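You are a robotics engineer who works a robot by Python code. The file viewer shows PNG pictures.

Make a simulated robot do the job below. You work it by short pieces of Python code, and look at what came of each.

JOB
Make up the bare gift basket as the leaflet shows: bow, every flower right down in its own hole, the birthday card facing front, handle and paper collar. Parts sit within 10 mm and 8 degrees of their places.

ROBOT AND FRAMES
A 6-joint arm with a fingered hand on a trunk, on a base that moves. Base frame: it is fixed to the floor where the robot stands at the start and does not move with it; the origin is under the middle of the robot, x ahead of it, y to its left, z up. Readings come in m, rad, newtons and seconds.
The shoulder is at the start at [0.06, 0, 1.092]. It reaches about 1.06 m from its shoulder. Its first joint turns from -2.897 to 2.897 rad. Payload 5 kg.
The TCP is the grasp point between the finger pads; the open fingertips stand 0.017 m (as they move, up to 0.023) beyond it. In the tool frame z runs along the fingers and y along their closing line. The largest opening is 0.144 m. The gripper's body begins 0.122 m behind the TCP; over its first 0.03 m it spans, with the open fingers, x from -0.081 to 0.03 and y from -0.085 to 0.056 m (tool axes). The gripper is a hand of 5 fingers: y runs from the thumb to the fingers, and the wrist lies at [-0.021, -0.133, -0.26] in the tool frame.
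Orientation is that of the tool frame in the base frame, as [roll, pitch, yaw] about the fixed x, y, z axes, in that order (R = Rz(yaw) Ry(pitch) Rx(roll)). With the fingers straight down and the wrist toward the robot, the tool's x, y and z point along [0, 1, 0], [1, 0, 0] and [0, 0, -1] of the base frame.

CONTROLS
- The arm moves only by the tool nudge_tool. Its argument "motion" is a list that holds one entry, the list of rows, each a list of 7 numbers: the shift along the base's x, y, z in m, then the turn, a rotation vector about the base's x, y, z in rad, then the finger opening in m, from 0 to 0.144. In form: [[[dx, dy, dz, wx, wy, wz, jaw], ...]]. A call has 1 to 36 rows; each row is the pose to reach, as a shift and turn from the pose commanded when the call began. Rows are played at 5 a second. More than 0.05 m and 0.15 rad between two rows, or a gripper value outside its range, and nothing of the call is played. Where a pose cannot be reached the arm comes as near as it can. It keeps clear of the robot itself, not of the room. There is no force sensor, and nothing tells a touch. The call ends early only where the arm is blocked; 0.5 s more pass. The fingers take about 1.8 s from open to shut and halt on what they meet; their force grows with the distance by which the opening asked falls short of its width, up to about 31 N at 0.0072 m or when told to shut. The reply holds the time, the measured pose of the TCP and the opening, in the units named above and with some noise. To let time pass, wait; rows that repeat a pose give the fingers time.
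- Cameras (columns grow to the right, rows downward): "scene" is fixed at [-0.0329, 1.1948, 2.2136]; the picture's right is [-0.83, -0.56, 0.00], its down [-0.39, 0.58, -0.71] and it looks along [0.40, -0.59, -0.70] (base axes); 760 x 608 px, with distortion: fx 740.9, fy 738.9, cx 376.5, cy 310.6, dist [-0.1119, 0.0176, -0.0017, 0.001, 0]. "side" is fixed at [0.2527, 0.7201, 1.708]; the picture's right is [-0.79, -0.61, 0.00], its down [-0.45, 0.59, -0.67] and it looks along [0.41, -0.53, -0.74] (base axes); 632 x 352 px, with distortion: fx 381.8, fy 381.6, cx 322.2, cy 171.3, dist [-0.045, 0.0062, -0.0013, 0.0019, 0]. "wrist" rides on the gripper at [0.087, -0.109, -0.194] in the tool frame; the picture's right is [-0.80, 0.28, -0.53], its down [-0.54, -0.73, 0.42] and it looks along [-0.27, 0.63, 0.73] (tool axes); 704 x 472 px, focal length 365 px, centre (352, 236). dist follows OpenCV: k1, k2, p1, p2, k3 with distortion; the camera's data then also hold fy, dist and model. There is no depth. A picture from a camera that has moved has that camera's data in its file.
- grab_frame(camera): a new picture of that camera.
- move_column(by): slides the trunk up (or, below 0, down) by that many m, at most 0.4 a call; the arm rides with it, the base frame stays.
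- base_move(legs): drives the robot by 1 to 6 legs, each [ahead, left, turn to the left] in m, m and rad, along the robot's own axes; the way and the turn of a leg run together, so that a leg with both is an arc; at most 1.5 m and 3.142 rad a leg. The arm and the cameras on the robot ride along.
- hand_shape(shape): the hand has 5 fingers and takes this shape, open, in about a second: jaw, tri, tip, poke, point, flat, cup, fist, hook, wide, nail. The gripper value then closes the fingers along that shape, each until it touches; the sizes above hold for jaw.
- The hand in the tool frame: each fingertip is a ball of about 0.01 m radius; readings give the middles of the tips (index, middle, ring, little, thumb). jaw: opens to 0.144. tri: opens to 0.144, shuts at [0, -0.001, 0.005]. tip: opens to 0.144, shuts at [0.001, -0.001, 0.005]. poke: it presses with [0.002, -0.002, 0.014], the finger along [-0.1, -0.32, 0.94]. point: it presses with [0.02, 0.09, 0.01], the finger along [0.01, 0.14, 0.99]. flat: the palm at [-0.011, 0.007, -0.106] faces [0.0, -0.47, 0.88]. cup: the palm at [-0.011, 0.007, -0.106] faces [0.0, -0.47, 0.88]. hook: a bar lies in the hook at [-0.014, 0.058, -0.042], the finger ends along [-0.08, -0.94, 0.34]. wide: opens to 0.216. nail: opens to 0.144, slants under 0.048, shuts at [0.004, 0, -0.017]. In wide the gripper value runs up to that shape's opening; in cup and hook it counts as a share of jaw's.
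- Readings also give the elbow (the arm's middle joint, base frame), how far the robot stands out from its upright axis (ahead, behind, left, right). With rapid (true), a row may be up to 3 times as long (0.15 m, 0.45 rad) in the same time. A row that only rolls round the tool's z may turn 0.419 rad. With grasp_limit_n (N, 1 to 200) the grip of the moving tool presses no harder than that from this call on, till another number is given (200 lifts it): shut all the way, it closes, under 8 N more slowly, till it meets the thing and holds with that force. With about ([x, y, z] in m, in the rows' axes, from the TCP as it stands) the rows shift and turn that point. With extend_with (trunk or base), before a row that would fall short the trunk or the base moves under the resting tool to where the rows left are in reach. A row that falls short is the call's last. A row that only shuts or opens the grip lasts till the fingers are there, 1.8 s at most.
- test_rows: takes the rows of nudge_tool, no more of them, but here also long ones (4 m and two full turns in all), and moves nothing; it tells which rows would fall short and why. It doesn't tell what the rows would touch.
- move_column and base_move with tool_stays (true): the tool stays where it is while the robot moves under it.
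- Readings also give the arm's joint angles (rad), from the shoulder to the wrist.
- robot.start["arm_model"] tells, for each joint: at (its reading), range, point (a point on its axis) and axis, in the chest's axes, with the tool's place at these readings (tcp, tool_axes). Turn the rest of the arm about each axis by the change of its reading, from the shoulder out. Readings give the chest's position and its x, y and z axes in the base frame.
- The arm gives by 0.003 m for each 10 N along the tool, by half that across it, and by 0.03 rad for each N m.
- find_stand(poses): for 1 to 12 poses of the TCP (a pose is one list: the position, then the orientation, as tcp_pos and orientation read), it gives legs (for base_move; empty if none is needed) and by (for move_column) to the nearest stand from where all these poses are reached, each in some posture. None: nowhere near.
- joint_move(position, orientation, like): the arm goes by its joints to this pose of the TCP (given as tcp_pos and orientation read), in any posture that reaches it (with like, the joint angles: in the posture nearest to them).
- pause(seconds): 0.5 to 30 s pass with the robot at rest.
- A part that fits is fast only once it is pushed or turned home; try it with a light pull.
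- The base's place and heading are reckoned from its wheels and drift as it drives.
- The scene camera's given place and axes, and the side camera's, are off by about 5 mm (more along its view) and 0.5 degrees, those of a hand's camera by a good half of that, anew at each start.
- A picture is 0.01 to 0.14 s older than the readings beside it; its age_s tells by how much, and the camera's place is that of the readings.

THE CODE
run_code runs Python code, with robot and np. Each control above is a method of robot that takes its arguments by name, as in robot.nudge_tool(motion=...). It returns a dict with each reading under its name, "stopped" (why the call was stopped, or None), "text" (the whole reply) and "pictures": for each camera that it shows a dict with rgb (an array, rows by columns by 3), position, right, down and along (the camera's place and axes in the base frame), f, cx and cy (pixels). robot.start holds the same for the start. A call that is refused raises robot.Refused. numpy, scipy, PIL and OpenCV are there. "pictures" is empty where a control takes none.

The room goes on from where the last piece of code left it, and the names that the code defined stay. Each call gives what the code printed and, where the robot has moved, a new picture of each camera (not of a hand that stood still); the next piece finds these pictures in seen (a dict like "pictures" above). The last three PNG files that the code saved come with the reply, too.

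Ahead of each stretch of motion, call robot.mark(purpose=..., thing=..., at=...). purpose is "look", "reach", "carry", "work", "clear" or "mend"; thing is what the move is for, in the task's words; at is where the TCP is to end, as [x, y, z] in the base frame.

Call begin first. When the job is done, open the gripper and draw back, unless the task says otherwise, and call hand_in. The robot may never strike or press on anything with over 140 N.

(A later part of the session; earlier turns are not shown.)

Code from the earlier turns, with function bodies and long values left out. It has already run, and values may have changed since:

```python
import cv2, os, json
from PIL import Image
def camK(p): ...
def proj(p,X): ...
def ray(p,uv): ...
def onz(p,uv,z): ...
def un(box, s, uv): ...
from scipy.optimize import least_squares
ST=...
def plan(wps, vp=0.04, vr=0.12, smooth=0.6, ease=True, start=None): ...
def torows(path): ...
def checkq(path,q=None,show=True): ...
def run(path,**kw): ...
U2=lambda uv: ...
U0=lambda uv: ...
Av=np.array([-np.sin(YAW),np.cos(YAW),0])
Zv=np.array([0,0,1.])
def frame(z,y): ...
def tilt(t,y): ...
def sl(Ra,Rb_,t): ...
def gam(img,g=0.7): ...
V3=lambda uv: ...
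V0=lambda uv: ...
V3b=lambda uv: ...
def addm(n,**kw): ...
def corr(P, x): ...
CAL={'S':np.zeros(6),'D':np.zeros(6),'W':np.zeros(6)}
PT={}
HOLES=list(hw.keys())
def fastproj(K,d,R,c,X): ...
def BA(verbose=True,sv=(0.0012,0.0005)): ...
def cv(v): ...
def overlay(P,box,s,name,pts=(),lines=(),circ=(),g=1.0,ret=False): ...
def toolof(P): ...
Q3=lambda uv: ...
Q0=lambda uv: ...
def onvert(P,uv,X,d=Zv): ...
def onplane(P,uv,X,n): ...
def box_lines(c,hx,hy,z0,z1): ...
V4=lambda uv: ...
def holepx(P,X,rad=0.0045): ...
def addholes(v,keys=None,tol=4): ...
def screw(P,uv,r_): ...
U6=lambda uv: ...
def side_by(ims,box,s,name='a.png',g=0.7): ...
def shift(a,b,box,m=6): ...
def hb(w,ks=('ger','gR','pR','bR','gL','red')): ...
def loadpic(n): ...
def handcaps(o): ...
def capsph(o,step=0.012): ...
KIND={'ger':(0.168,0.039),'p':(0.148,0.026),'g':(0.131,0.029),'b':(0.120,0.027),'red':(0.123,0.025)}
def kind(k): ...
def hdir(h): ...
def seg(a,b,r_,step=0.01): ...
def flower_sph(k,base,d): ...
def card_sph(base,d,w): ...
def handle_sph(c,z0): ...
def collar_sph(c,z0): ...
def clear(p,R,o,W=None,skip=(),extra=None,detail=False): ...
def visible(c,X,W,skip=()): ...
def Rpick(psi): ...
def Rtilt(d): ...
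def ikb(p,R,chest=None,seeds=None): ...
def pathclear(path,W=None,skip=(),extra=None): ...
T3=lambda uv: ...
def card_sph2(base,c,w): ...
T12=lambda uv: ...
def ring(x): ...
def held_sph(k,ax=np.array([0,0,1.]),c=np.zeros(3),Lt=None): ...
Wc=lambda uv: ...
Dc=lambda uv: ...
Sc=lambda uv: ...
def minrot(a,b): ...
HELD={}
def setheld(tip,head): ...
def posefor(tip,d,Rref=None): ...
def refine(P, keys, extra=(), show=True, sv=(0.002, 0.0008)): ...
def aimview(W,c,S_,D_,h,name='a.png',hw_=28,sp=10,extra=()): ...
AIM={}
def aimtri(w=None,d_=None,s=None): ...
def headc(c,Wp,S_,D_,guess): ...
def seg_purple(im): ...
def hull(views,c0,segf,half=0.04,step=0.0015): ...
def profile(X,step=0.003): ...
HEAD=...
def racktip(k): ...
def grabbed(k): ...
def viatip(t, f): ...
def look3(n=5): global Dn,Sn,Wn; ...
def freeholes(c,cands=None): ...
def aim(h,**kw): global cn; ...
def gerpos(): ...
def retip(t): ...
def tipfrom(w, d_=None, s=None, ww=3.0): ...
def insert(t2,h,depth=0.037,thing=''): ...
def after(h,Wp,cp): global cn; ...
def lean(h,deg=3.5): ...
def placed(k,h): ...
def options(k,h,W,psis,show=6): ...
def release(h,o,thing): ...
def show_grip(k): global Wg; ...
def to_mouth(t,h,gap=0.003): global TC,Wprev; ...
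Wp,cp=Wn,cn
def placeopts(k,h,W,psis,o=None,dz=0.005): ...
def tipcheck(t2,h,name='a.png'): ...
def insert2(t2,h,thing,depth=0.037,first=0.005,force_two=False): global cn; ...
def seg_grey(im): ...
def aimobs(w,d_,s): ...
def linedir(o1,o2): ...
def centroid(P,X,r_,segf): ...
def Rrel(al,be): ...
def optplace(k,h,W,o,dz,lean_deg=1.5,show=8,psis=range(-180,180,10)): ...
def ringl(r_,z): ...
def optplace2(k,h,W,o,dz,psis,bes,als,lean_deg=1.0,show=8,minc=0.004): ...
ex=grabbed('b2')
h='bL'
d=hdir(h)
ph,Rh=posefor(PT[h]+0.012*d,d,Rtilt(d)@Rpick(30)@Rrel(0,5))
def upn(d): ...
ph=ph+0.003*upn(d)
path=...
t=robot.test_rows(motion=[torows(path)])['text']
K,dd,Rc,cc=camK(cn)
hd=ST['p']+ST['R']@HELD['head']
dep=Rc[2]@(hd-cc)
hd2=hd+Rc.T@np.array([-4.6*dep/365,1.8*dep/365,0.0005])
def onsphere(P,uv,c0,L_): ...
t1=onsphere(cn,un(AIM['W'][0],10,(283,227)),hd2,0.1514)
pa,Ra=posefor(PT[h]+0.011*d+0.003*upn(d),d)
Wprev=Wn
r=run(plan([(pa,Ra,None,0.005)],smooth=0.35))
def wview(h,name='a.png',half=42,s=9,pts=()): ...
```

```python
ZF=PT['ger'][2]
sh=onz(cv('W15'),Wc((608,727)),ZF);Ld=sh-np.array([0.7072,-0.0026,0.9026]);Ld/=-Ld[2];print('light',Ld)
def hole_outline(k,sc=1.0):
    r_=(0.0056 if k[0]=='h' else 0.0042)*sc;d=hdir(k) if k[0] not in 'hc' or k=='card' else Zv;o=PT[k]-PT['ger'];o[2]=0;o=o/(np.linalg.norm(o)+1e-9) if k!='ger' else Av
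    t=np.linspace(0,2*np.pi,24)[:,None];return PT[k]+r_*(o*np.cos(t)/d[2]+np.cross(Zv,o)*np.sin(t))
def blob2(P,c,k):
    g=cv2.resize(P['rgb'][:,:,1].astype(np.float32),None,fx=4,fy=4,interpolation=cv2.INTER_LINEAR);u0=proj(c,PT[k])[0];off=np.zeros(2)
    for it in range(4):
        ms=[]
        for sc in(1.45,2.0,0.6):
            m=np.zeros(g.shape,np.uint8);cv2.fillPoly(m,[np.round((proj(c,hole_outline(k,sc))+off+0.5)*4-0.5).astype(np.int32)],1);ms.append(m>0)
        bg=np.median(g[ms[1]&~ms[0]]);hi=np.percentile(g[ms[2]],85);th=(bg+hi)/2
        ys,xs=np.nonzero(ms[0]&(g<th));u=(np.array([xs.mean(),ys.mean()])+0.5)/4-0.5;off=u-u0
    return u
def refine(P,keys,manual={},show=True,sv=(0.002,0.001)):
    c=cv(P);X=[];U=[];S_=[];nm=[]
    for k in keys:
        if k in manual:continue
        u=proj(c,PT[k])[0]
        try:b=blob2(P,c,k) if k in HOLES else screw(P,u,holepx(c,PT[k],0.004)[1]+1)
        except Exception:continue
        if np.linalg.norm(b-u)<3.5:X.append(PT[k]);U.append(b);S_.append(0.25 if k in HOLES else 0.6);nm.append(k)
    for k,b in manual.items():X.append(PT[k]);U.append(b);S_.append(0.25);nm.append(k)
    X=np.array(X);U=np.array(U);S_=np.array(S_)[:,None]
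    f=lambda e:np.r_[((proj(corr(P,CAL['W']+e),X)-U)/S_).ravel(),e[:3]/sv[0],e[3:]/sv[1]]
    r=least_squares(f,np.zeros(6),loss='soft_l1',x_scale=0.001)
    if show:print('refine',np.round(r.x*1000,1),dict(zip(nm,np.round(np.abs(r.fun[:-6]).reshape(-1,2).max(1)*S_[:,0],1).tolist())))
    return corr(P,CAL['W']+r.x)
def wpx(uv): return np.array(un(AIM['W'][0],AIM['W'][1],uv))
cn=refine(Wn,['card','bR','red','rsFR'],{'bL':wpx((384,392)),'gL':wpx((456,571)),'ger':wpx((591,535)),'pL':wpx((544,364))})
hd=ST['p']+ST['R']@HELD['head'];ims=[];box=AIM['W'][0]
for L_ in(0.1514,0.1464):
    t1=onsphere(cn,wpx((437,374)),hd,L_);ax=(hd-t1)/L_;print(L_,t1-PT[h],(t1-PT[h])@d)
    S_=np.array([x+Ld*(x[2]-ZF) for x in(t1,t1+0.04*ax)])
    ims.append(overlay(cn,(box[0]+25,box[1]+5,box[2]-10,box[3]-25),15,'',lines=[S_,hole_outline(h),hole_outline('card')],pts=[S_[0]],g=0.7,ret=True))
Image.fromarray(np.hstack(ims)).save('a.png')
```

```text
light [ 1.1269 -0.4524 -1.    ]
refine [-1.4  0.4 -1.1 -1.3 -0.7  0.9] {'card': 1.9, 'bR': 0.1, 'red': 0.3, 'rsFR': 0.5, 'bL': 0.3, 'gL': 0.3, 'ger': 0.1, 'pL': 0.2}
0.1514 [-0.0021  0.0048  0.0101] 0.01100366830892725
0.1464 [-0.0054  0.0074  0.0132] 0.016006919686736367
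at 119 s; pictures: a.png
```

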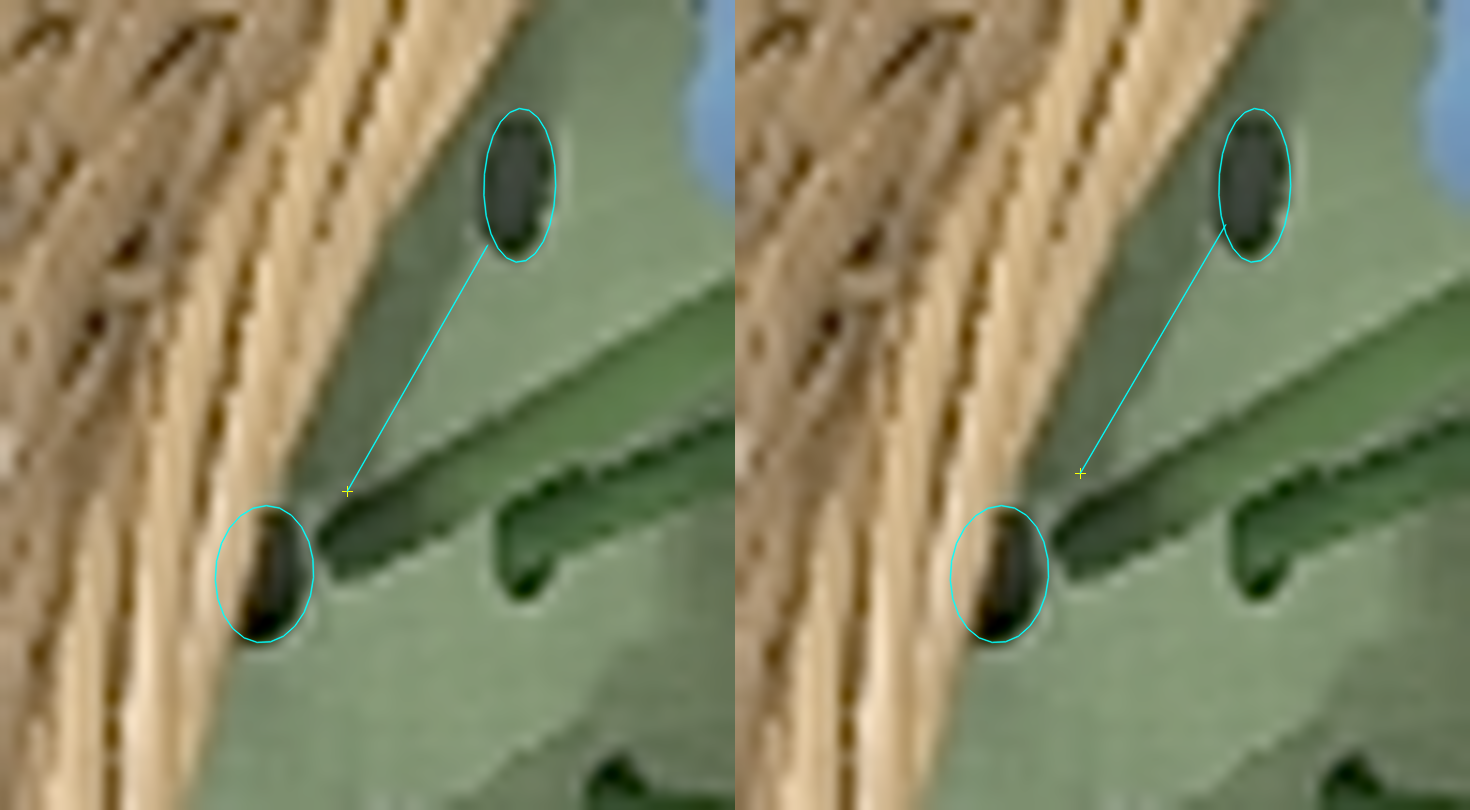

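```python
def track(cp,P,keys,half=6,m=4,minc=0.85):
    c=cv(P);out={}
    for k in keys:
        u0=proj(cp,PT[k])[0];u1=proj(c,PT[k])[0]
        def patch(im,u,hh):
            g=np.arange(-hh,hh+1e-6,0.25,dtype=np.float32);mx,my=np.meshgrid(g+np.float32(u[0]),g+np.float32(u[1]));return cv2.remap(im,mx,my,cv2.INTER_CUBIC)
        r=cv2.matchTemplate(patch(P['rgb'],u1,half+m),patch(cp['rgb'],u0,half),cv2.TM_CCOEFF_NORMED);_,mx,_,loc=cv2.minMaxLoc(r)
        if mx>minc:out[k]=u1+np.array(loc)/4-m
    return out
TRK=['card','gL','ger','pR','gR','bR','red','rsFR']
def retrack():
    global cn
    cp=cn;look3(4);cn=refine(Wn,[],track(cp,Wn,TRK));K,dd,R,c=camK(cn);return c+R.T@TC
t1=onsphere(cn,wpx((437,374)),hd,0.151);K,dd,Rc,cc=camK(cn);TC=Rc@(t1-cc);retip(t1);Wprev=Wn
pa,Ra=posefor(PT[h]+0.004*d-0.0005*upn(d),d)
r=run(plan([(pa+0.004*d,Ra,None,0.005),(pa,Ra,None,0.004)],smooth=0.35))
t2=retrack();off=t2-PT[h];print('height',off@d,'lateral',(off-d*(off@d))*1000,shift(Wprev,Wn,(305,295,360,335)));tipcheck(t2,h)
```

```text
in hand: tip [-0.0067  0.0099  0.1608] head [ 0.0016 -0.0014  0.0105] len 0.1510
t 120.0 stop None tcp [0.6109 0.1299 1.0029] err mm [0.4 0.9 0.2] rot deg [0.27 0.01 0.32] open 0.0427 q [-0.47  0.06  0.    2.16 -1.45  0.58  0.67]
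refine [ 0.8  0.7 -2.7 -0.3 -0.9 -0.5] {'card': 0.2, 'gL': 0.2, 'ger': 0.0, 'pR': 0.2, 'gR': 0.1, 'bR': 0.2, 'red': 0.1, 'rsFR': 0.1}
height 0.00270462397481816 lateral [ 0.1067  0.5897 -0.361 ] (array([0., 0.]), 0.94)
at 120 s; pictures: scene, wrist, side, a.png
```

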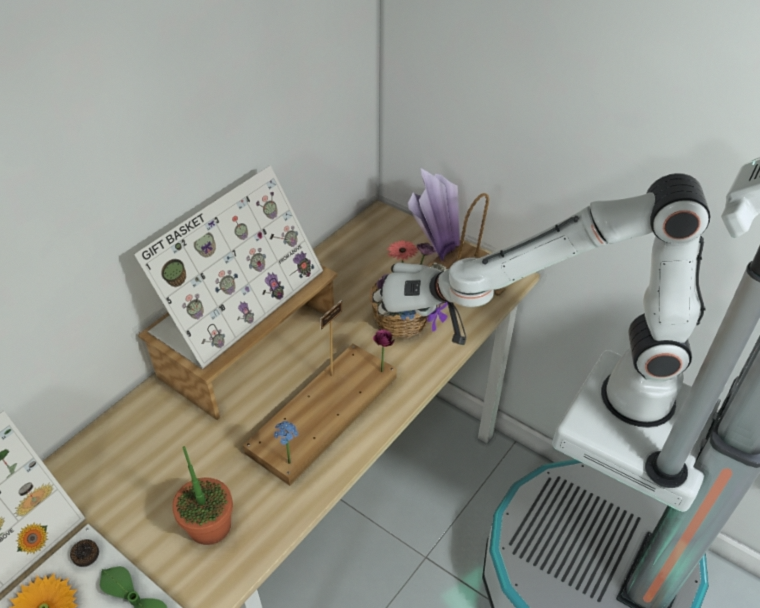

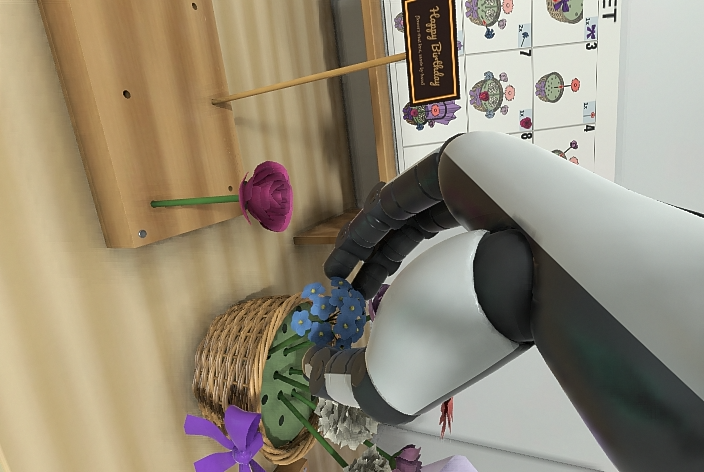

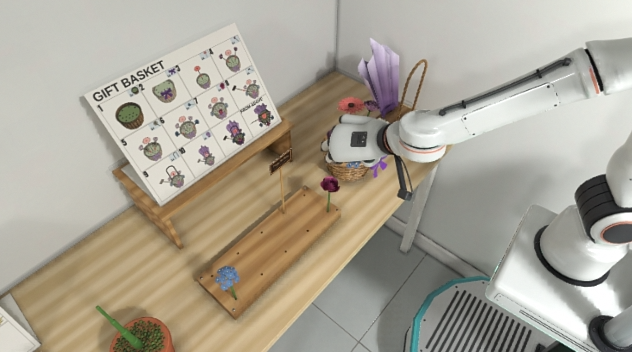

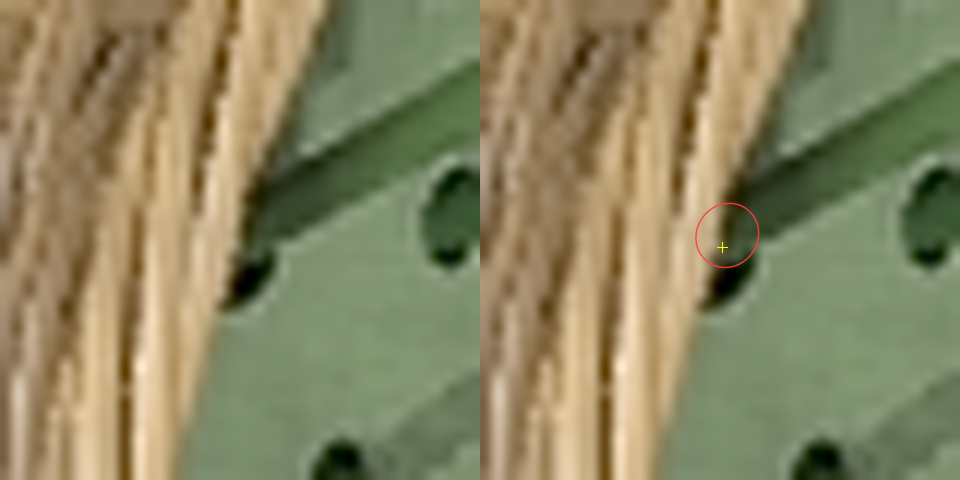

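```python
def stemoff(P,a,b,w=5):
    # sideways offset (px) of the green stem from the image line a-b, at a few stations
    a=np.array(a);b=np.array(b);u=(b-a)/np.linalg.norm(b-a);n=np.array([-u[1],u[0]]);out=[]
    im=P['rgb'].astype(np.float32);g=(im[:,:,1]-0.5*(im[:,:,0]+im[:,:,2]))/(im.sum(2)+1)
    s=np.arange(-w,w+.01,0.25)
    for t in(0.35,0.6,0.85):
        prof=np.mean([cv2.remap(g,(a[0]+tt*(b-a)[0]+s*n[0]).astype(np.float32)[None],(a[1]+tt*(b-a)[1]+s*n[1]).astype(np.float32)[None],cv2.INTER_LINEAR)[0] for tt in np.linspace(t-0.1,t+0.1,5)],0)
        ww=np.clip(prof-(prof.min()+prof.max())/2,0,None);out.append((ww*s).sum()/ww.sum())
    return np.round(out,1)
def stempx():
    K,dd,R,c=camK(cn);t=c+R.T@TC;return proj(cn,[t+ST['R']@HELD['ax']*0.02,t+ST['R']@HELD['ax']*0.075])
def enter(t2,h,thing,first=0.008,bias=np.zeros(3)):
    global SP,Wp,cp,PEND
    d=hdir(h);dl=PT[h]+bias-t2;h0=-dl@d;dl-=d*(dl@d);Wp,cp=Wn,cn;SP=stempx();print('lateral mm',np.round(dl*1000,1),'height %.4f'%h0)
    p1_=ST['p']+dl;Ra=ST['R'];PEND=p1_-d*(h0+0.037);robot.mark(purpose='work',thing=thing,at=list(PEND))
    r=run([(p1_-0.001*d,Ra,ST['o'])]+plan([(p1_-d*(h0+first),Ra,None,0.003)],start=(p1_-0.001*d,Ra,ST['o']),smooth=0.3))
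    t3=retrack();off=t3-PT[h];dep=-off@d;off+=dep*d;s0=stemoff(Wp,*SP);s1=stemoff(Wn,*SP);sh=shift(Wp,Wn,(305,295,360,335))
    print('depth %.4f'%dep,'offset',np.round(off*1000,1),'head shift',sh,'stem',s0,s1)
    return dep>first-0.0025 and np.abs(sh[0]).max()<1.2 and np.abs(s1-s0).max()<1.5,t3
def home(h):
    d=hdir(h);r=run(plan([(PEND,ST['R'],None,0.008)],smooth=0.4));t4=retrack();print('depth %.4f'%(-(t4-PT[h])@d),'head shift',shift(Wp,Wn,(305,295,360,335)),'stem',stemoff(Wn,*SP),r['fingertips']);side_by([Wp,Wn],(235,265,385,395),5)
ok,t3=enter(t2,h,'blue flower',bias=-0.0004*upn(d))
if ok:home(h)
else:tipcheck(t3,h)
```

```text
lateral mm [-0.3 -0.3  0.1] height 0.0027
t 121.4 stop None tcp [0.614  0.125  0.9942] err mm [-0.2  2.1 -0.5] rot deg [ 0.39  0.03 -0.1 ] open 0.043 q [-0.46  0.08  0.    2.17 -1.48  0.57  0.71]
refine [ 0.4  0.7 -2.3 -0.4 -0.5  0. ] {'gL': 0.0, 'ger': 0.1, 'pR': 0.1, 'gR': 0.2, 'bR': 0.1, 'red': 0.2, 'rsFR': 0.1}
depth 0.0072 offset [-0.8  0.1 -0.5] head shift (array([-0.125,  0.125]), 0.91) stem [ 3.6  2.3 -1.6] [-0.1  3.9  4.7]
at 121 s; pictures: scene, wrist, side, a.png
```

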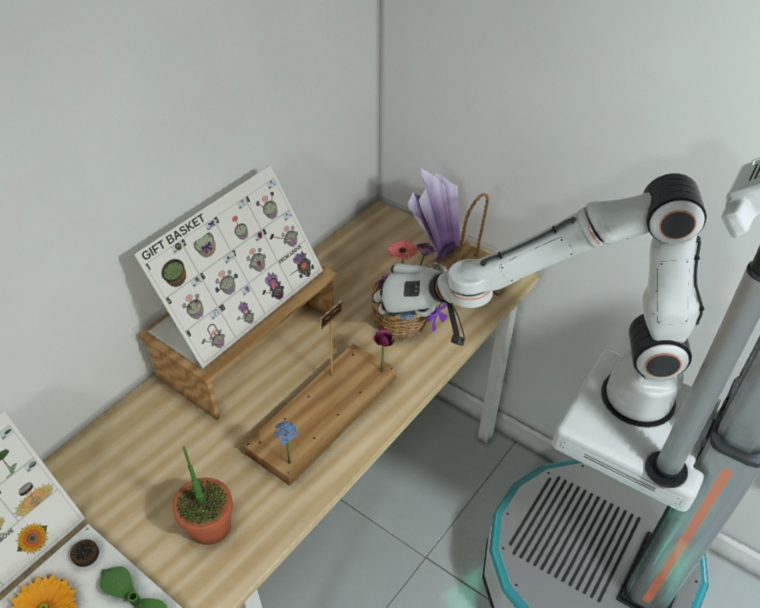

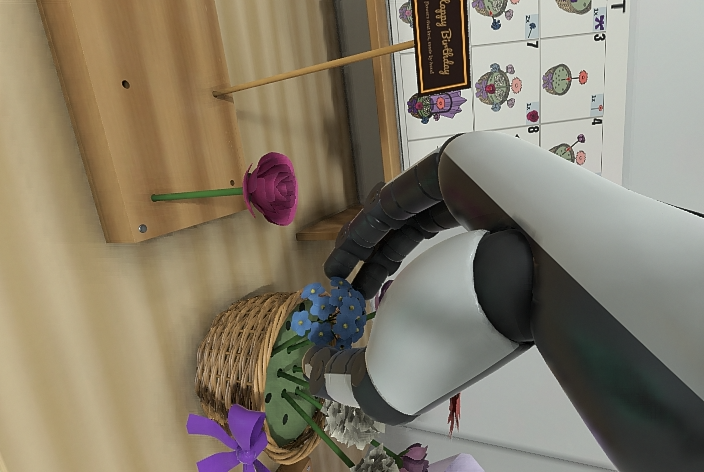

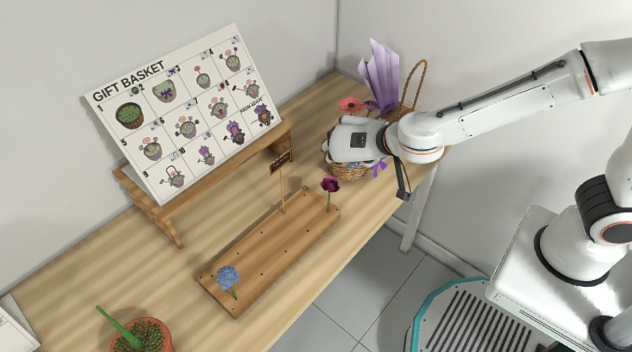

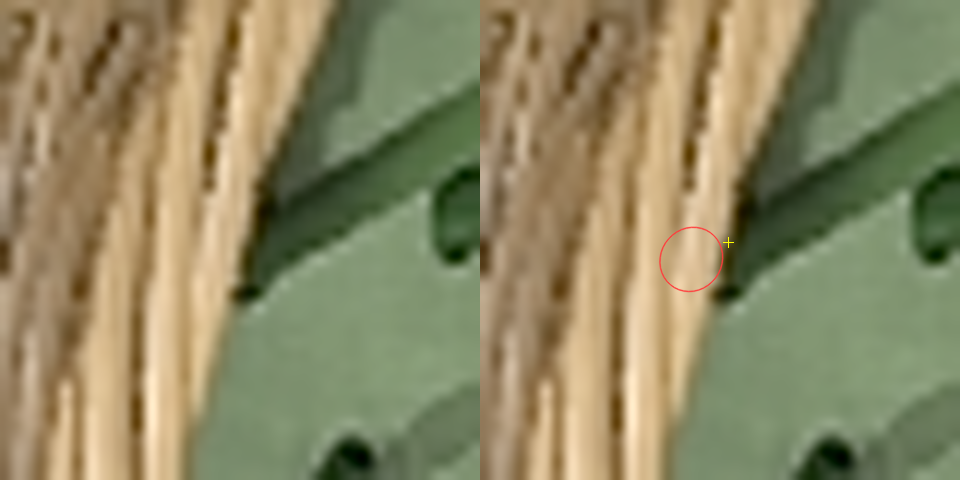

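```python
home(h)
```

```text
t 122.6 stop None tcp [0.6254 0.1073 0.9729] err mm [ 0.4 -0.2  0.3] rot deg [ 0.39  0.03 -0.22] open 0.043 q [-0.41  0.12  0.    2.17 -1.59  0.52  0.82]
refine [-0.6 -0.1 -3.4  0.1 -1.   1.5] {'gL': 0.1, 'gR': 0.1, 'bR': 0.0, 'red': 0.2, 'rsFR': 0.1}
depth 0.0361 head shift (array([-0.125,  0.125]), 0.86) stem [ 2.9 -0.9 -1.7] [[0.0123, 0.0315, 0.0063], [-0.0116, 0.0304, 0.0054], [-0.0365, -0.006, -0.0929], [-0.0523, -0.0079, -0.1008], [0.0002, -0.0336, 0.0042]]
at 123 s; pictures: scene, wrist, side, a.png
```

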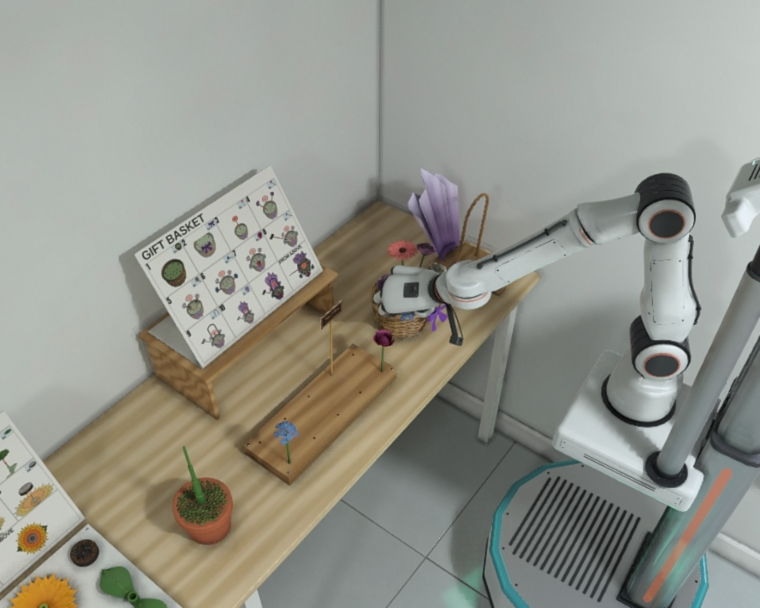

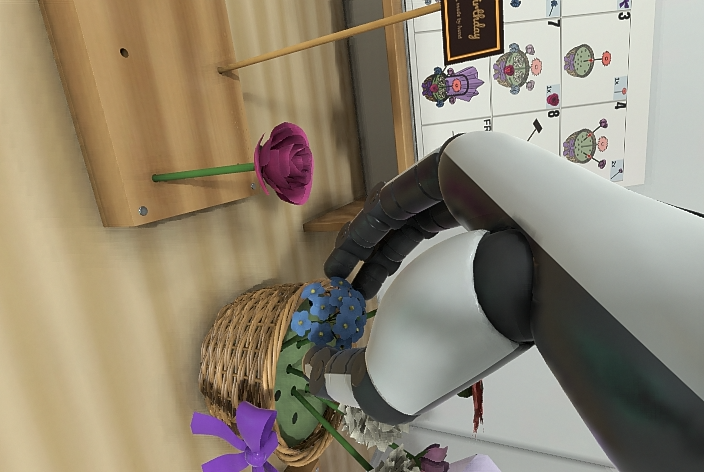

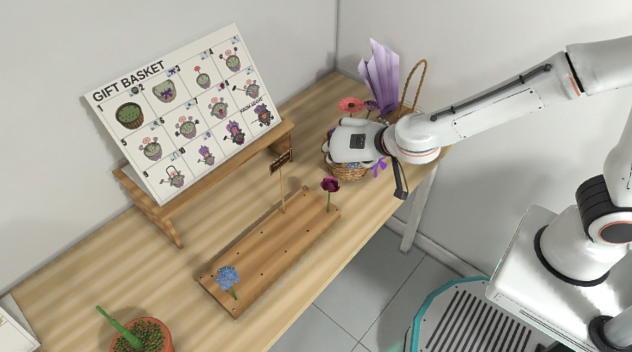

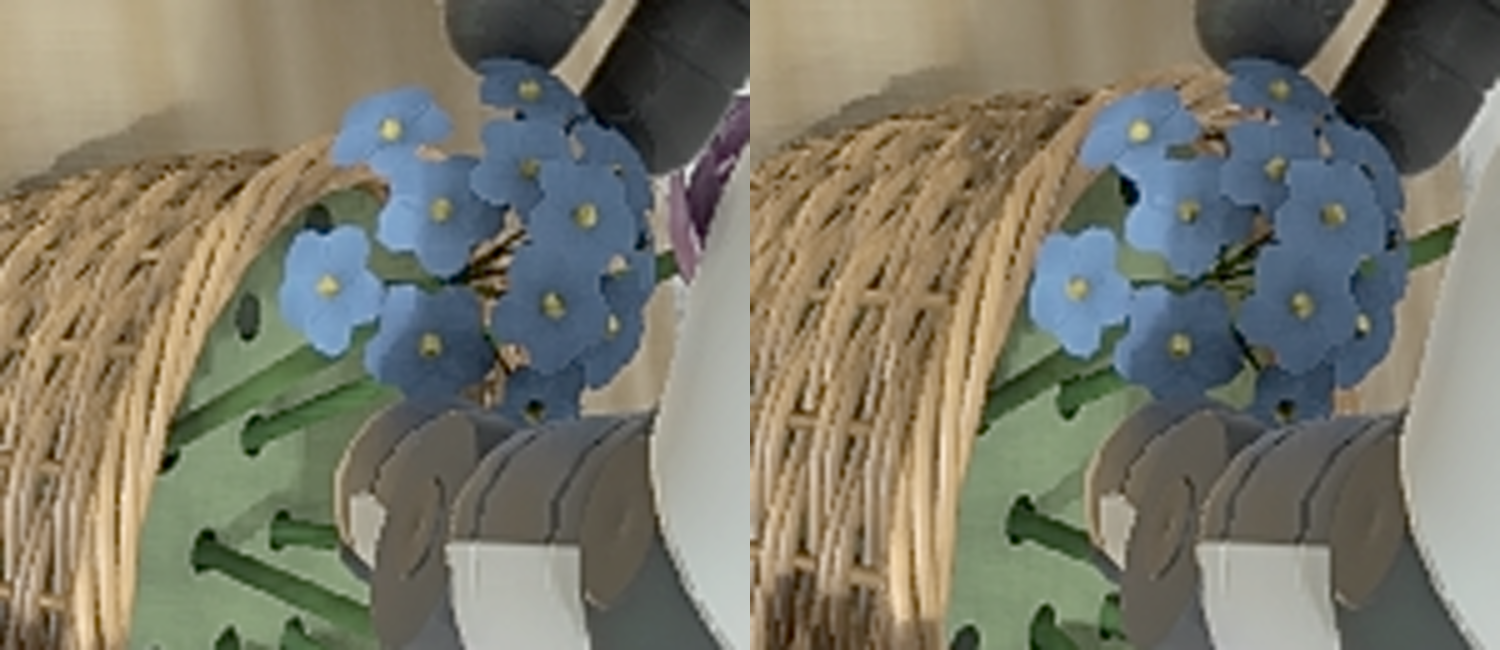

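```python
def more(h,dd_=0.005):
    d=hdir(h);W_p=Wn;r=run(plan([(ST['p']-dd_*d,ST['R'],None,0.003)],smooth=0.3));t4=retrack();print('depth %.4f'%(-(t4-PT[h])@d),'head shift',shift(W_p,Wn,(305,295,360,335)),r['fingertips'])
more(h)
```

```text
t 123.6 stop None tcp [0.6256 0.1065 0.9696] err mm [-1.3  1.7  0.8] rot deg [ 0.39  0.03 -0.22] open 0.043 q [-0.41  0.13  0.    2.17 -1.61  0.51  0.85]
refine [-0.4  0.2 -0.7 -0.7 -0.3 -1. ] {'card': 1.3, 'gL': 0.1, 'ger': 1.2, 'pR': 0.0, 'gR': 0.2, 'bR': 0.1, 'red': 0.0, 'rsFR': 0.1}
depth 0.0404 head shift (array([0., 0.]), 0.98) [[0.0123, 0.0315, 0.0063], [-0.0116, 0.0304, 0.0054], [-0.0365, -0.006, -0.0929], [-0.0523, -0.0079, -0.1008], [0.0002, -0.0336, 0.0042]]
at 124 s; pictures: scene, wrist, side
```

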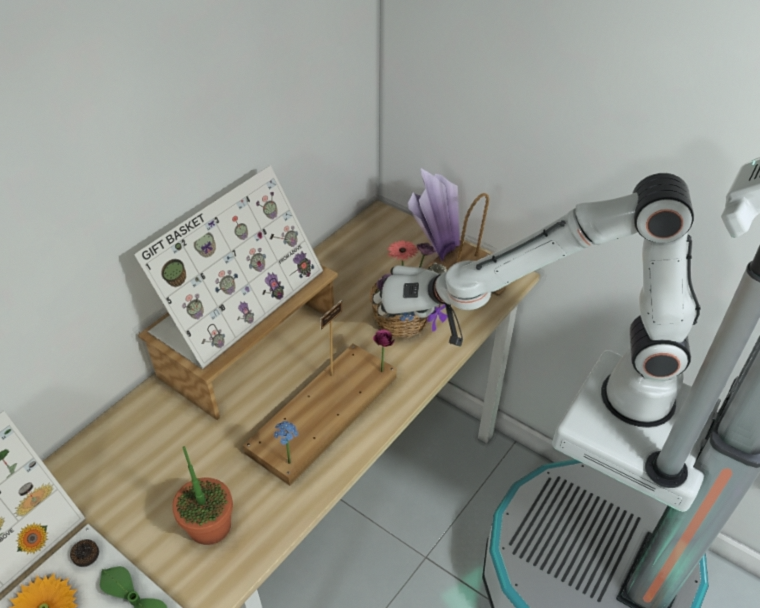

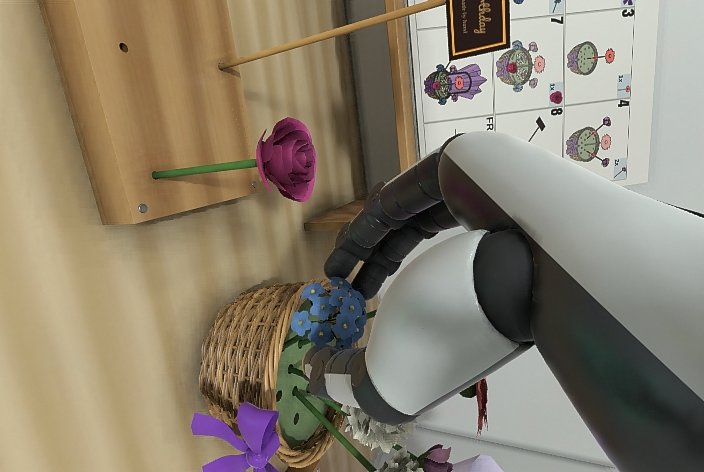

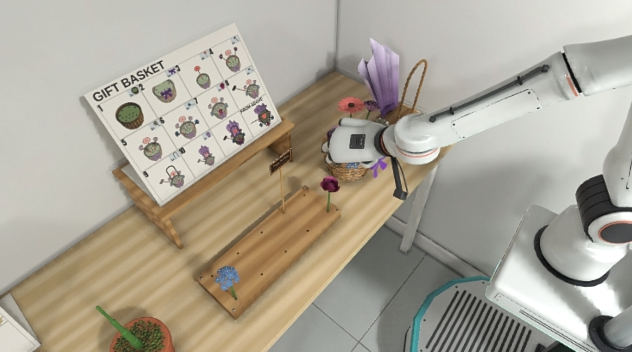

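```python
pm0=ST['pm'].copy();more(h,0.003);print('moved by reading %.4f'%(-(ST['pm']-pm0)@d),'lag %.4f'%((ST['pm']-ST['p'])@d))
```

```text
t 124.2 stop None tcp [0.627  0.1036 0.9673] err mm [-1.   0.4  0.7] rot deg [ 0.39  0.03 -0.1 ] open 0.043 q [-0.4   0.14  0.    2.17 -1.62  0.51  0.86]
refine [-1.1 -0.8 -1.3  0.1 -1.7 -0.6] {'card': 1.0, 'gL': 0.1, 'ger': 0.8, 'pR': 0.2, 'gR': 0.1, 'bR': 0.3, 'red': 0.1, 'rsFR': 0.0}
depth 0.0434 head shift (array([0., 0.]), 0.99) [[0.0123, 0.0315, 0.0063], [-0.0116, 0.0304, 0.0054], [-0.0365, -0.006, -0.0929], [-0.0523, -0.0079, -0.1008], [0.0002, -0.0336, 0.0042]]
moved by reading 0.0038 lag 0.0011
at 124 s; pictures: scene, wrist, side
```

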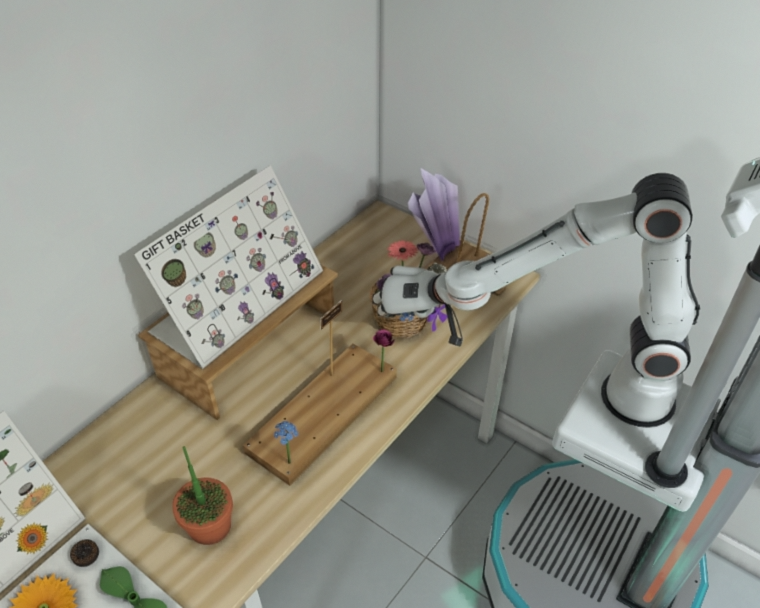

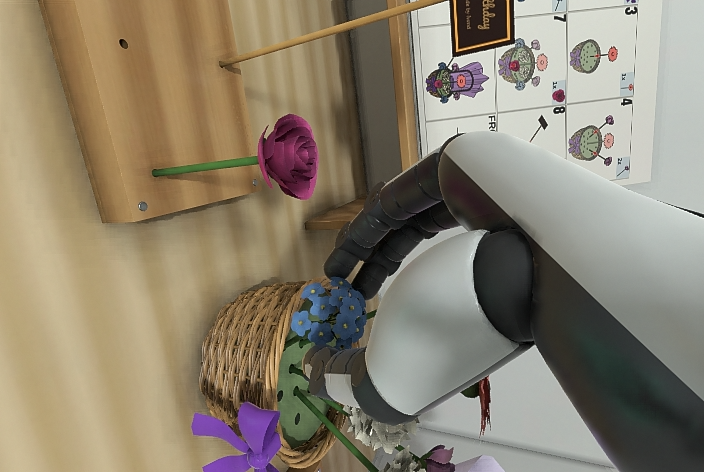

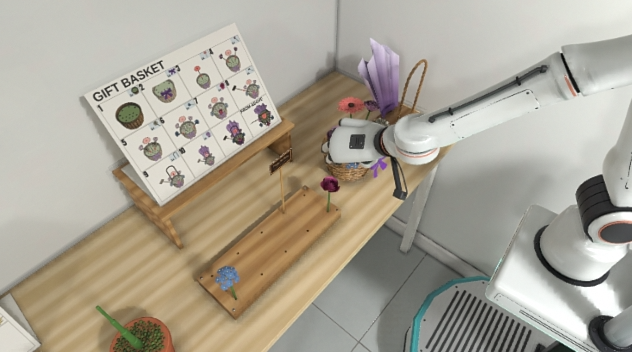

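```python
pm0=ST['pm'].copy();more(h,0.006);print('moved by reading %.4f'%(-(ST['pm']-pm0)@d),'lag %.4f'%((ST['pm']-ST['p'])@d));side_by([Wp,Wn],(235,265,385,395),5)
```

```text
t 125.1 stop None tcp [0.6283 0.101  0.964 ] err mm [-1.9  1.   2. ] rot deg [ 0.17 -0.04  0.03] open 0.0429 q [-0.39  0.14  0.    2.18 -1.65  0.5   0.88]
refine [-2.8  0.2 -2.1 -0.9 -1.3  0.1] {'card': 1.4, 'gL': 0.0, 'ger': 2.2, 'gR': 0.2, 'bR': 0.2, 'red': 0.4, 'rsFR': 0.1}
depth 0.0473 head shift (array([-0.375, -0.5  ]), 0.94) [[0.0129, 0.0311, 0.0063], [-0.0116, 0.0304, 0.0054], [-0.0365, -0.006, -0.0929], [-0.0523, -0.0079, -0.1008], [0.0004, -0.0343, 0.0037]]
moved by reading 0.0044 lag 0.0027
at 125 s; pictures: scene, wrist, side, a.png
```

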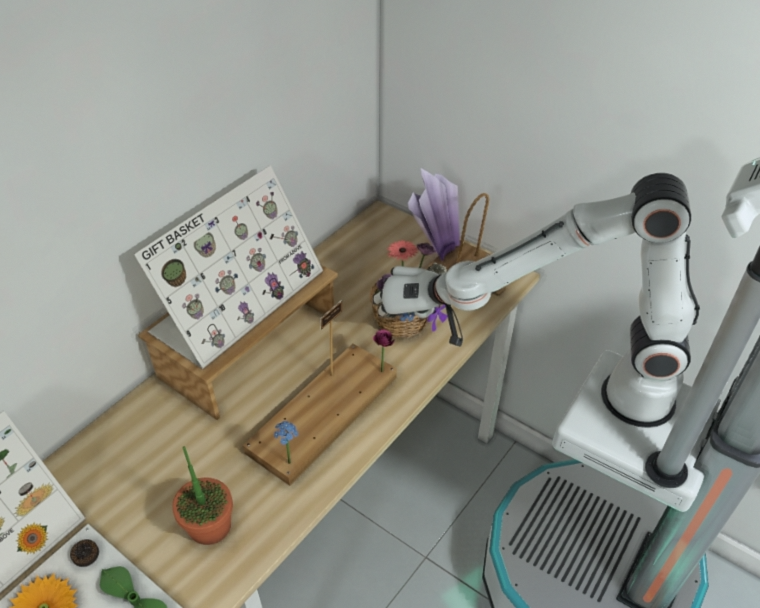

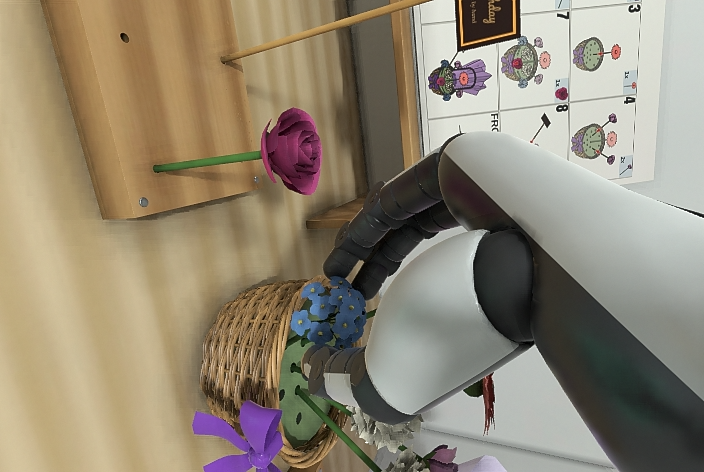

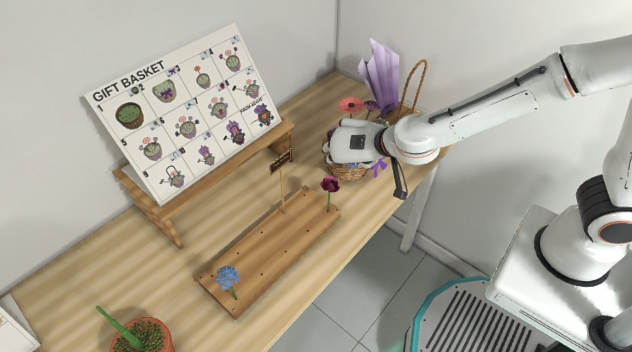

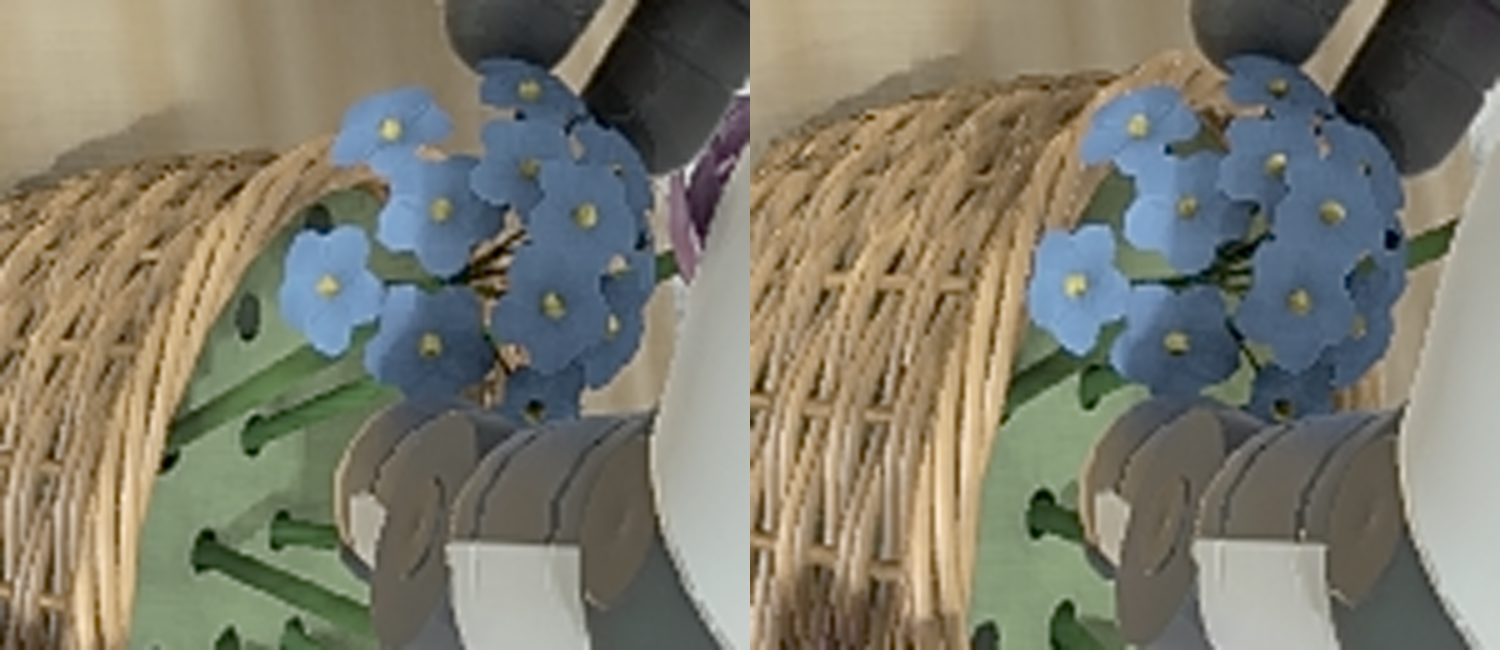

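```python
KIND['b']=(0.107,0.026);KIND['red']=(0.107,0.024)
placed('b2','bL')
k='b1';Rp=Rpick(25)@Rrel(0,8);pg=HEAD[k]-Rp[:,2]*0.0065;d=hdir('bL')
st=(ST['p'],ST['R'],0.058)
path=plan([(ST['p']+0.055*d,None,0.060,0.025),([0.585,0.25,1.045],sl(ST['R'],Rp,0.35),0.066),(pg+[-0.02,-0.035,0.07],sl(ST['R'],Rp,0.95),0.07),(pg+[0,0,0.035],Rp,0.07,0.03),(pg,Rp,0.07,0.02)],smooth=0.45,start=st,vp=0.046,vr=0.13)
Q=checkq(path);out=pathclear(path,skip=(k,'in_bL'));print([(a[0],a[2]) for a in out])
assert min(a[0] for a in out)>0.003 and min(a[0] for a in out[3:])>0.012
release('bL',0.058,'blue flower')
robot.mark(purpose='reach',thing='blue flower',at=list(pg))
r=run(path+[(pg,Rp,0.012)],grasp_limit_n=7);show_grip(k)
```

```text
n 16 maxerr 0.0000 maxstep 0.19 min|q5| 0.50 end [-0.74  0.7   0.    1.26 -0.3   0.61  0.29]
min clearance (0.012, 'middle', 'in_pL') row 0 of 16
[(0.012, 'in_pL'), (0.02, 'in_pL'), (0.024, 'red'), (0.021, 'red'), (0.046, 'red'), (0.059, 'card'), (0.056, 'card'), (0.061, 'card'), (0.062, 'card'), (0.077, 'card'), (0.104, 'card'), (0.13, 'card'), (0.14, 'card'), (0.143, 'card'), (0.14, 'card'), (0.139, 'card')]
t 126.8 stop None tcp [0.6296 0.0987 0.9627] err mm [-0.6 -1.3  0.7] rot deg [ 0.08  0.13 -0.11] open 0.057 q [-0.39  0.15  0.    2.18 -1.66  0.5   0.89]
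t 132.3 stop None tcp [0.6416 0.5454 0.9627] err mm [0.3 0.2 1.3] rot deg [-0.15 -0.03 -0.12] open 0.0427 q [-0.73  0.69  0.    1.27 -0.3   0.61  0.29]
[[0.0126, 0.0297, 0.0054], [-0.0122, 0.031, 0.0057], [-0.0348, -0.0089, -0.0898], [-0.0518, -0.009, -0.0977], [-0.0002, -0.0348, 0.0038]]
at 132 s; pictures: scene, wrist, side, a.png
```

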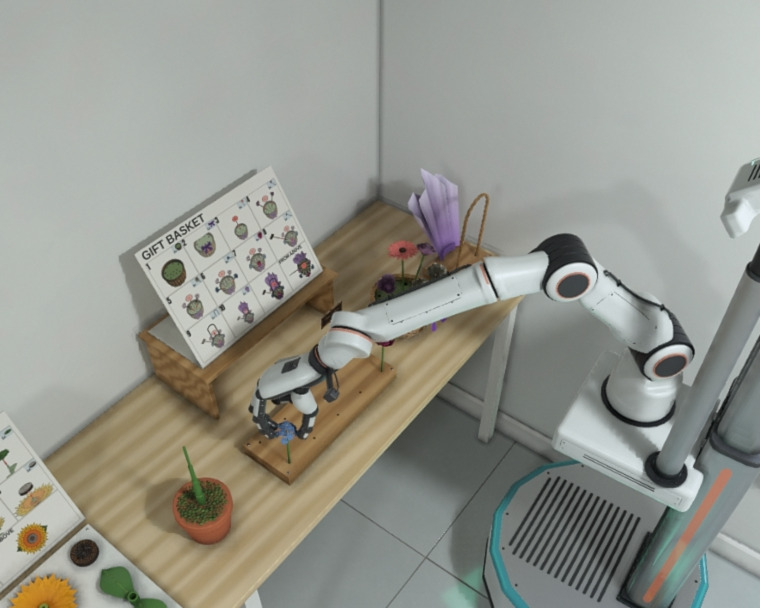

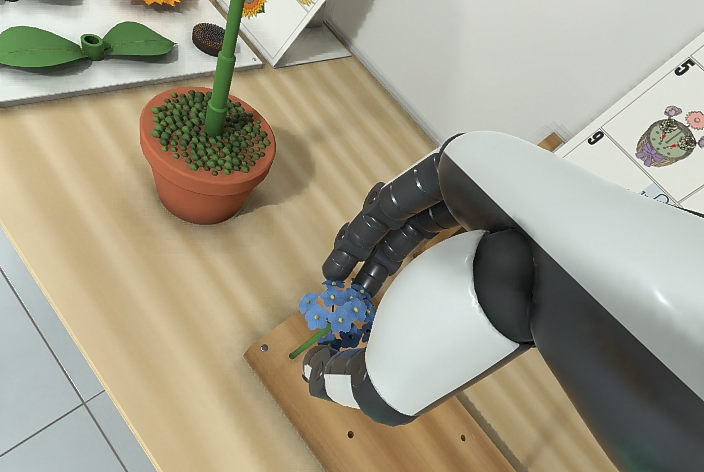

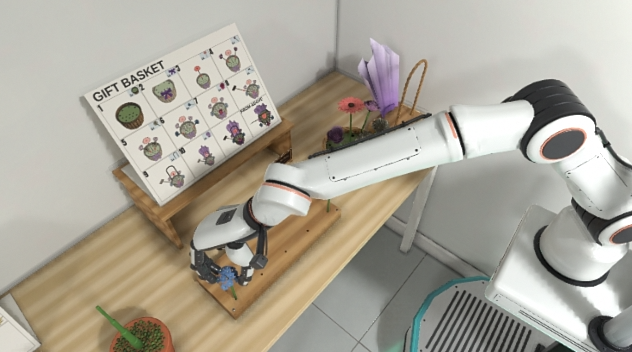

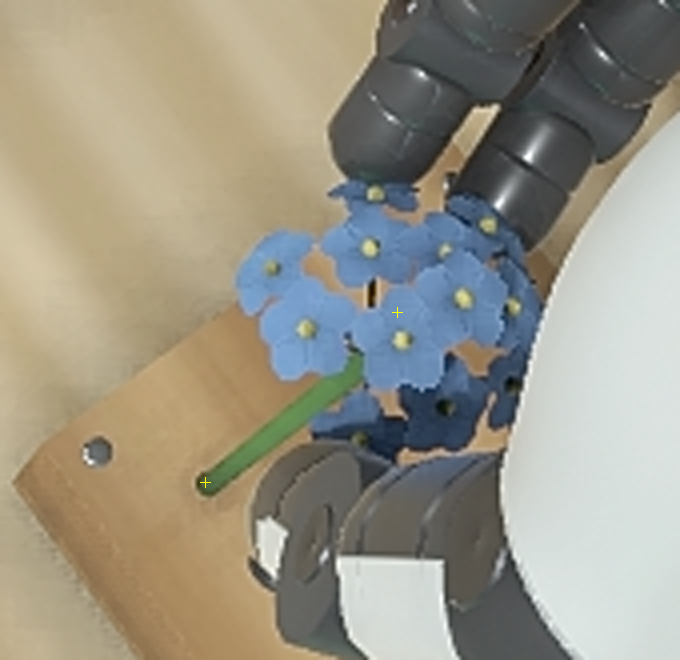

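```python
ex=grabbed('b1');h='bR';d=hdir(h)
ph,Rh=posefor(PT[h]+0.013*d+0.003*upn(d),d,Rtilt(d)@Rpick(-30)@Rrel(0,8))
def vtip(t,psi,dirv):
    dirv=np.array(dirv,float)/np.linalg.norm(dirv);p_,R_=posefor(np.array(t),dirv,Rtilt(dirv)@Rpick(psi)@Rrel(0,8));return (p_,R_,None)
path=plan([(ST['p']+[-0.001,0,0.04],None,None,0.016),vtip([0.60,0.46,0.90],25,[0,0,1]),vtip([0.555,0.22,0.94],20,[0,-0.15,1]),vtip([0.555,0.0,0.965],5,[-0.05,-0.42,0.9]),vtip([0.60,-0.075,0.955],-15,[-0.25,-0.49,0.82]),(ph+0.05*d+0.004*upn(d),Rh,None),(ph,Rh,None,0.018)],smooth=0.5,vp=0.046,vr=0.12)
Q=checkq(path);out=pathclear(path,extra=ex);print([(a[0],a[2]) for a in out]);print(np.round(Q[:,3:].T,2))
print(robot.test_rows(motion=[torows(path)])['text'][:300])
```

```text
in hand: tip [-0.0254  0.0046  0.1557] head [0.     0.     0.0065] len 0.1514
n 27 maxerr 0.0000 maxstep 0.19 min|q5| 0.61 end [ 0.65  0.13  0.    2.33  1.58  0.88 -1.6 ]
min clearance (0.009, 'held', 'rim') row 26 of 27
[(0.14, 'card'), (0.142, 'card'), (0.143, 'card'), (0.128, 'card'), (0.106, 'card'), (0.085, 'card'), (0.07, 'card'), (0.074, 'card'), (0.081, 'card'), (0.075, 'red'), (0.052, 'red'), (0.043, 'red'), (0.05, 'red'), (0.052, 'in_bL'), (0.044, 'in_bL'), (0.037, 'in_gL'), (0.041, 'in_gL'), (0.029, 'in_gR'), (0.016, 'in_gR'), (0.013, 'in_gR'), (0.019, 'in_gR'), (0.022, 'in_gR'), (0.024, 'in_gR'), (0.023, 'rim'), (0.012, 'rim'), (0.01, 'rim'), (0.009, 'rim')]
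[[ 1.27  1.27  1.25  1.25  1.33  1.44  1.55  1.67  1.78  1.87  1.94  2.    2.05  2.08  2.09  2.09  2.07  2.04  2.02  2.04  2.06  2.1   2.18  2.26  2.31  2.32
   2.33  2.33]
 [-0.3  -0.29 -0.3  -0.29 -0.26 -0.2  -0.14 -0.04  0.07  0.18  0.29  0.39  0.47  0.55  0.61  0.65  0.66  0.66  0.68  0.75  0.84  0.94  1.09  1.28  1.42  1.49
   1.55  1.58]
 [ 0.61  0.62  0.65  0.68  0.69  0.7   0.69  0.66  0.64  0.64  0.67  0.72  0.78  0.86  0.94  1.03  1.13  1.22  1.26  1.24  1.2   1.15  1.06  0.97  0.92  0.9
   0.89  0.88]
 [ 0.29  0.27  0.26  0.24  0.19  0.13  0.05 -0.04 -0.16 -0.3  -0.45 -0.61 -0.76 -0.9  -1.03 -1.14 -1.23 -1.3  -1.34 -1.34 -1.34 -1.34 -1.36 -1.4  -1.46 -1.52
  -1.57 -1.6 ]]
every row is in reach
fingertips at the last pose, as now bent (base frame): [[0.625, -0.123, 1.017], [0.619, -0.139, 0.997], [0.536, -0.19, 1.038], [0.528, -0.205, 1.03], [0.567, -0.099, 1.001]]
at 132 s; pictures: scene, wrist, side
```

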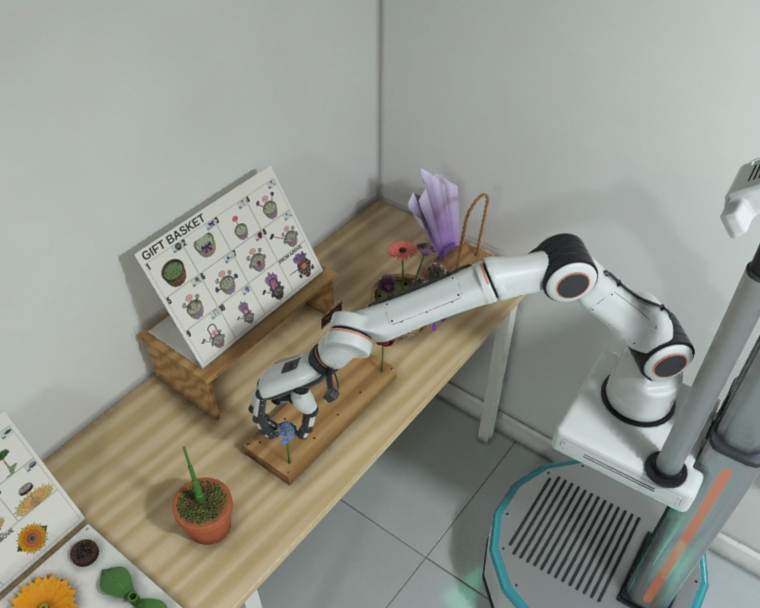

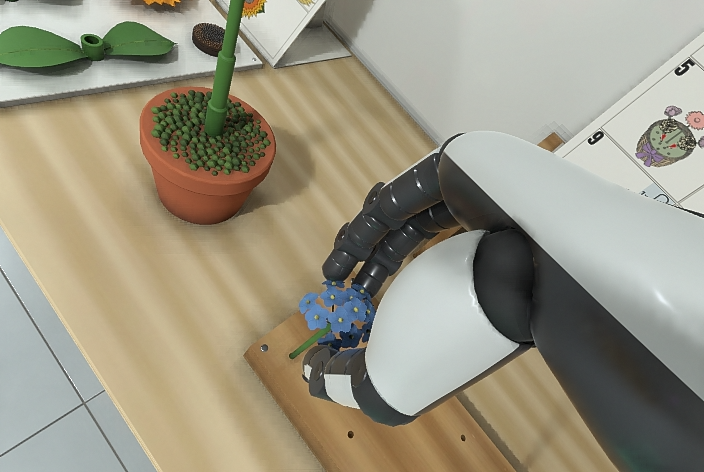

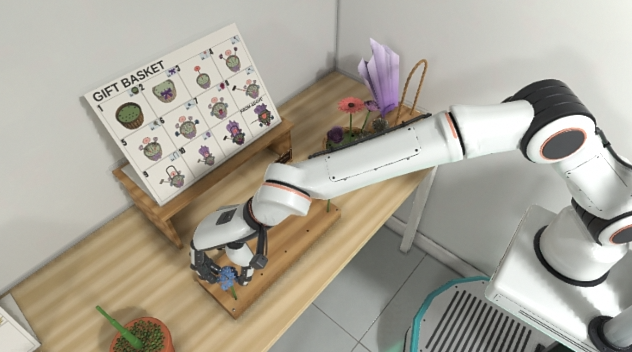

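```python
import inspect
robot.mark(purpose='carry',thing='blue flower',at=list(map(float,path[-1][0])))
r=run(path);print(r['fingertips'])
look3();aim(h);print('head shift vs grip',shift(Wg,Wn,(305,295,360,335)))
```

```text
t 138.7 stop None tcp [ 0.5943 -0.1181  1.0074] err mm [0.2 0.3 0.2] rot deg [-0.11  0.21  0.09] open 0.0427 q [ 0.64  0.11  0.    2.34  1.58  0.88 -1.59]
[[0.013, 0.0286, 0.0047], [-0.0119, 0.0313, 0.0055], [-0.0365, -0.0062, -0.0923], [-0.052, -0.0081, -0.0997], [-0.0002, -0.035, 0.0048]]
['red']
refine [-0.3 -0.1 -0.   0.  -0.1  0.1] {'red': 0.0}
head shift vs grip (array([0.875, 0.625]), 0.75)
at 139 s; pictures: scene, wrist, side, a.png
```

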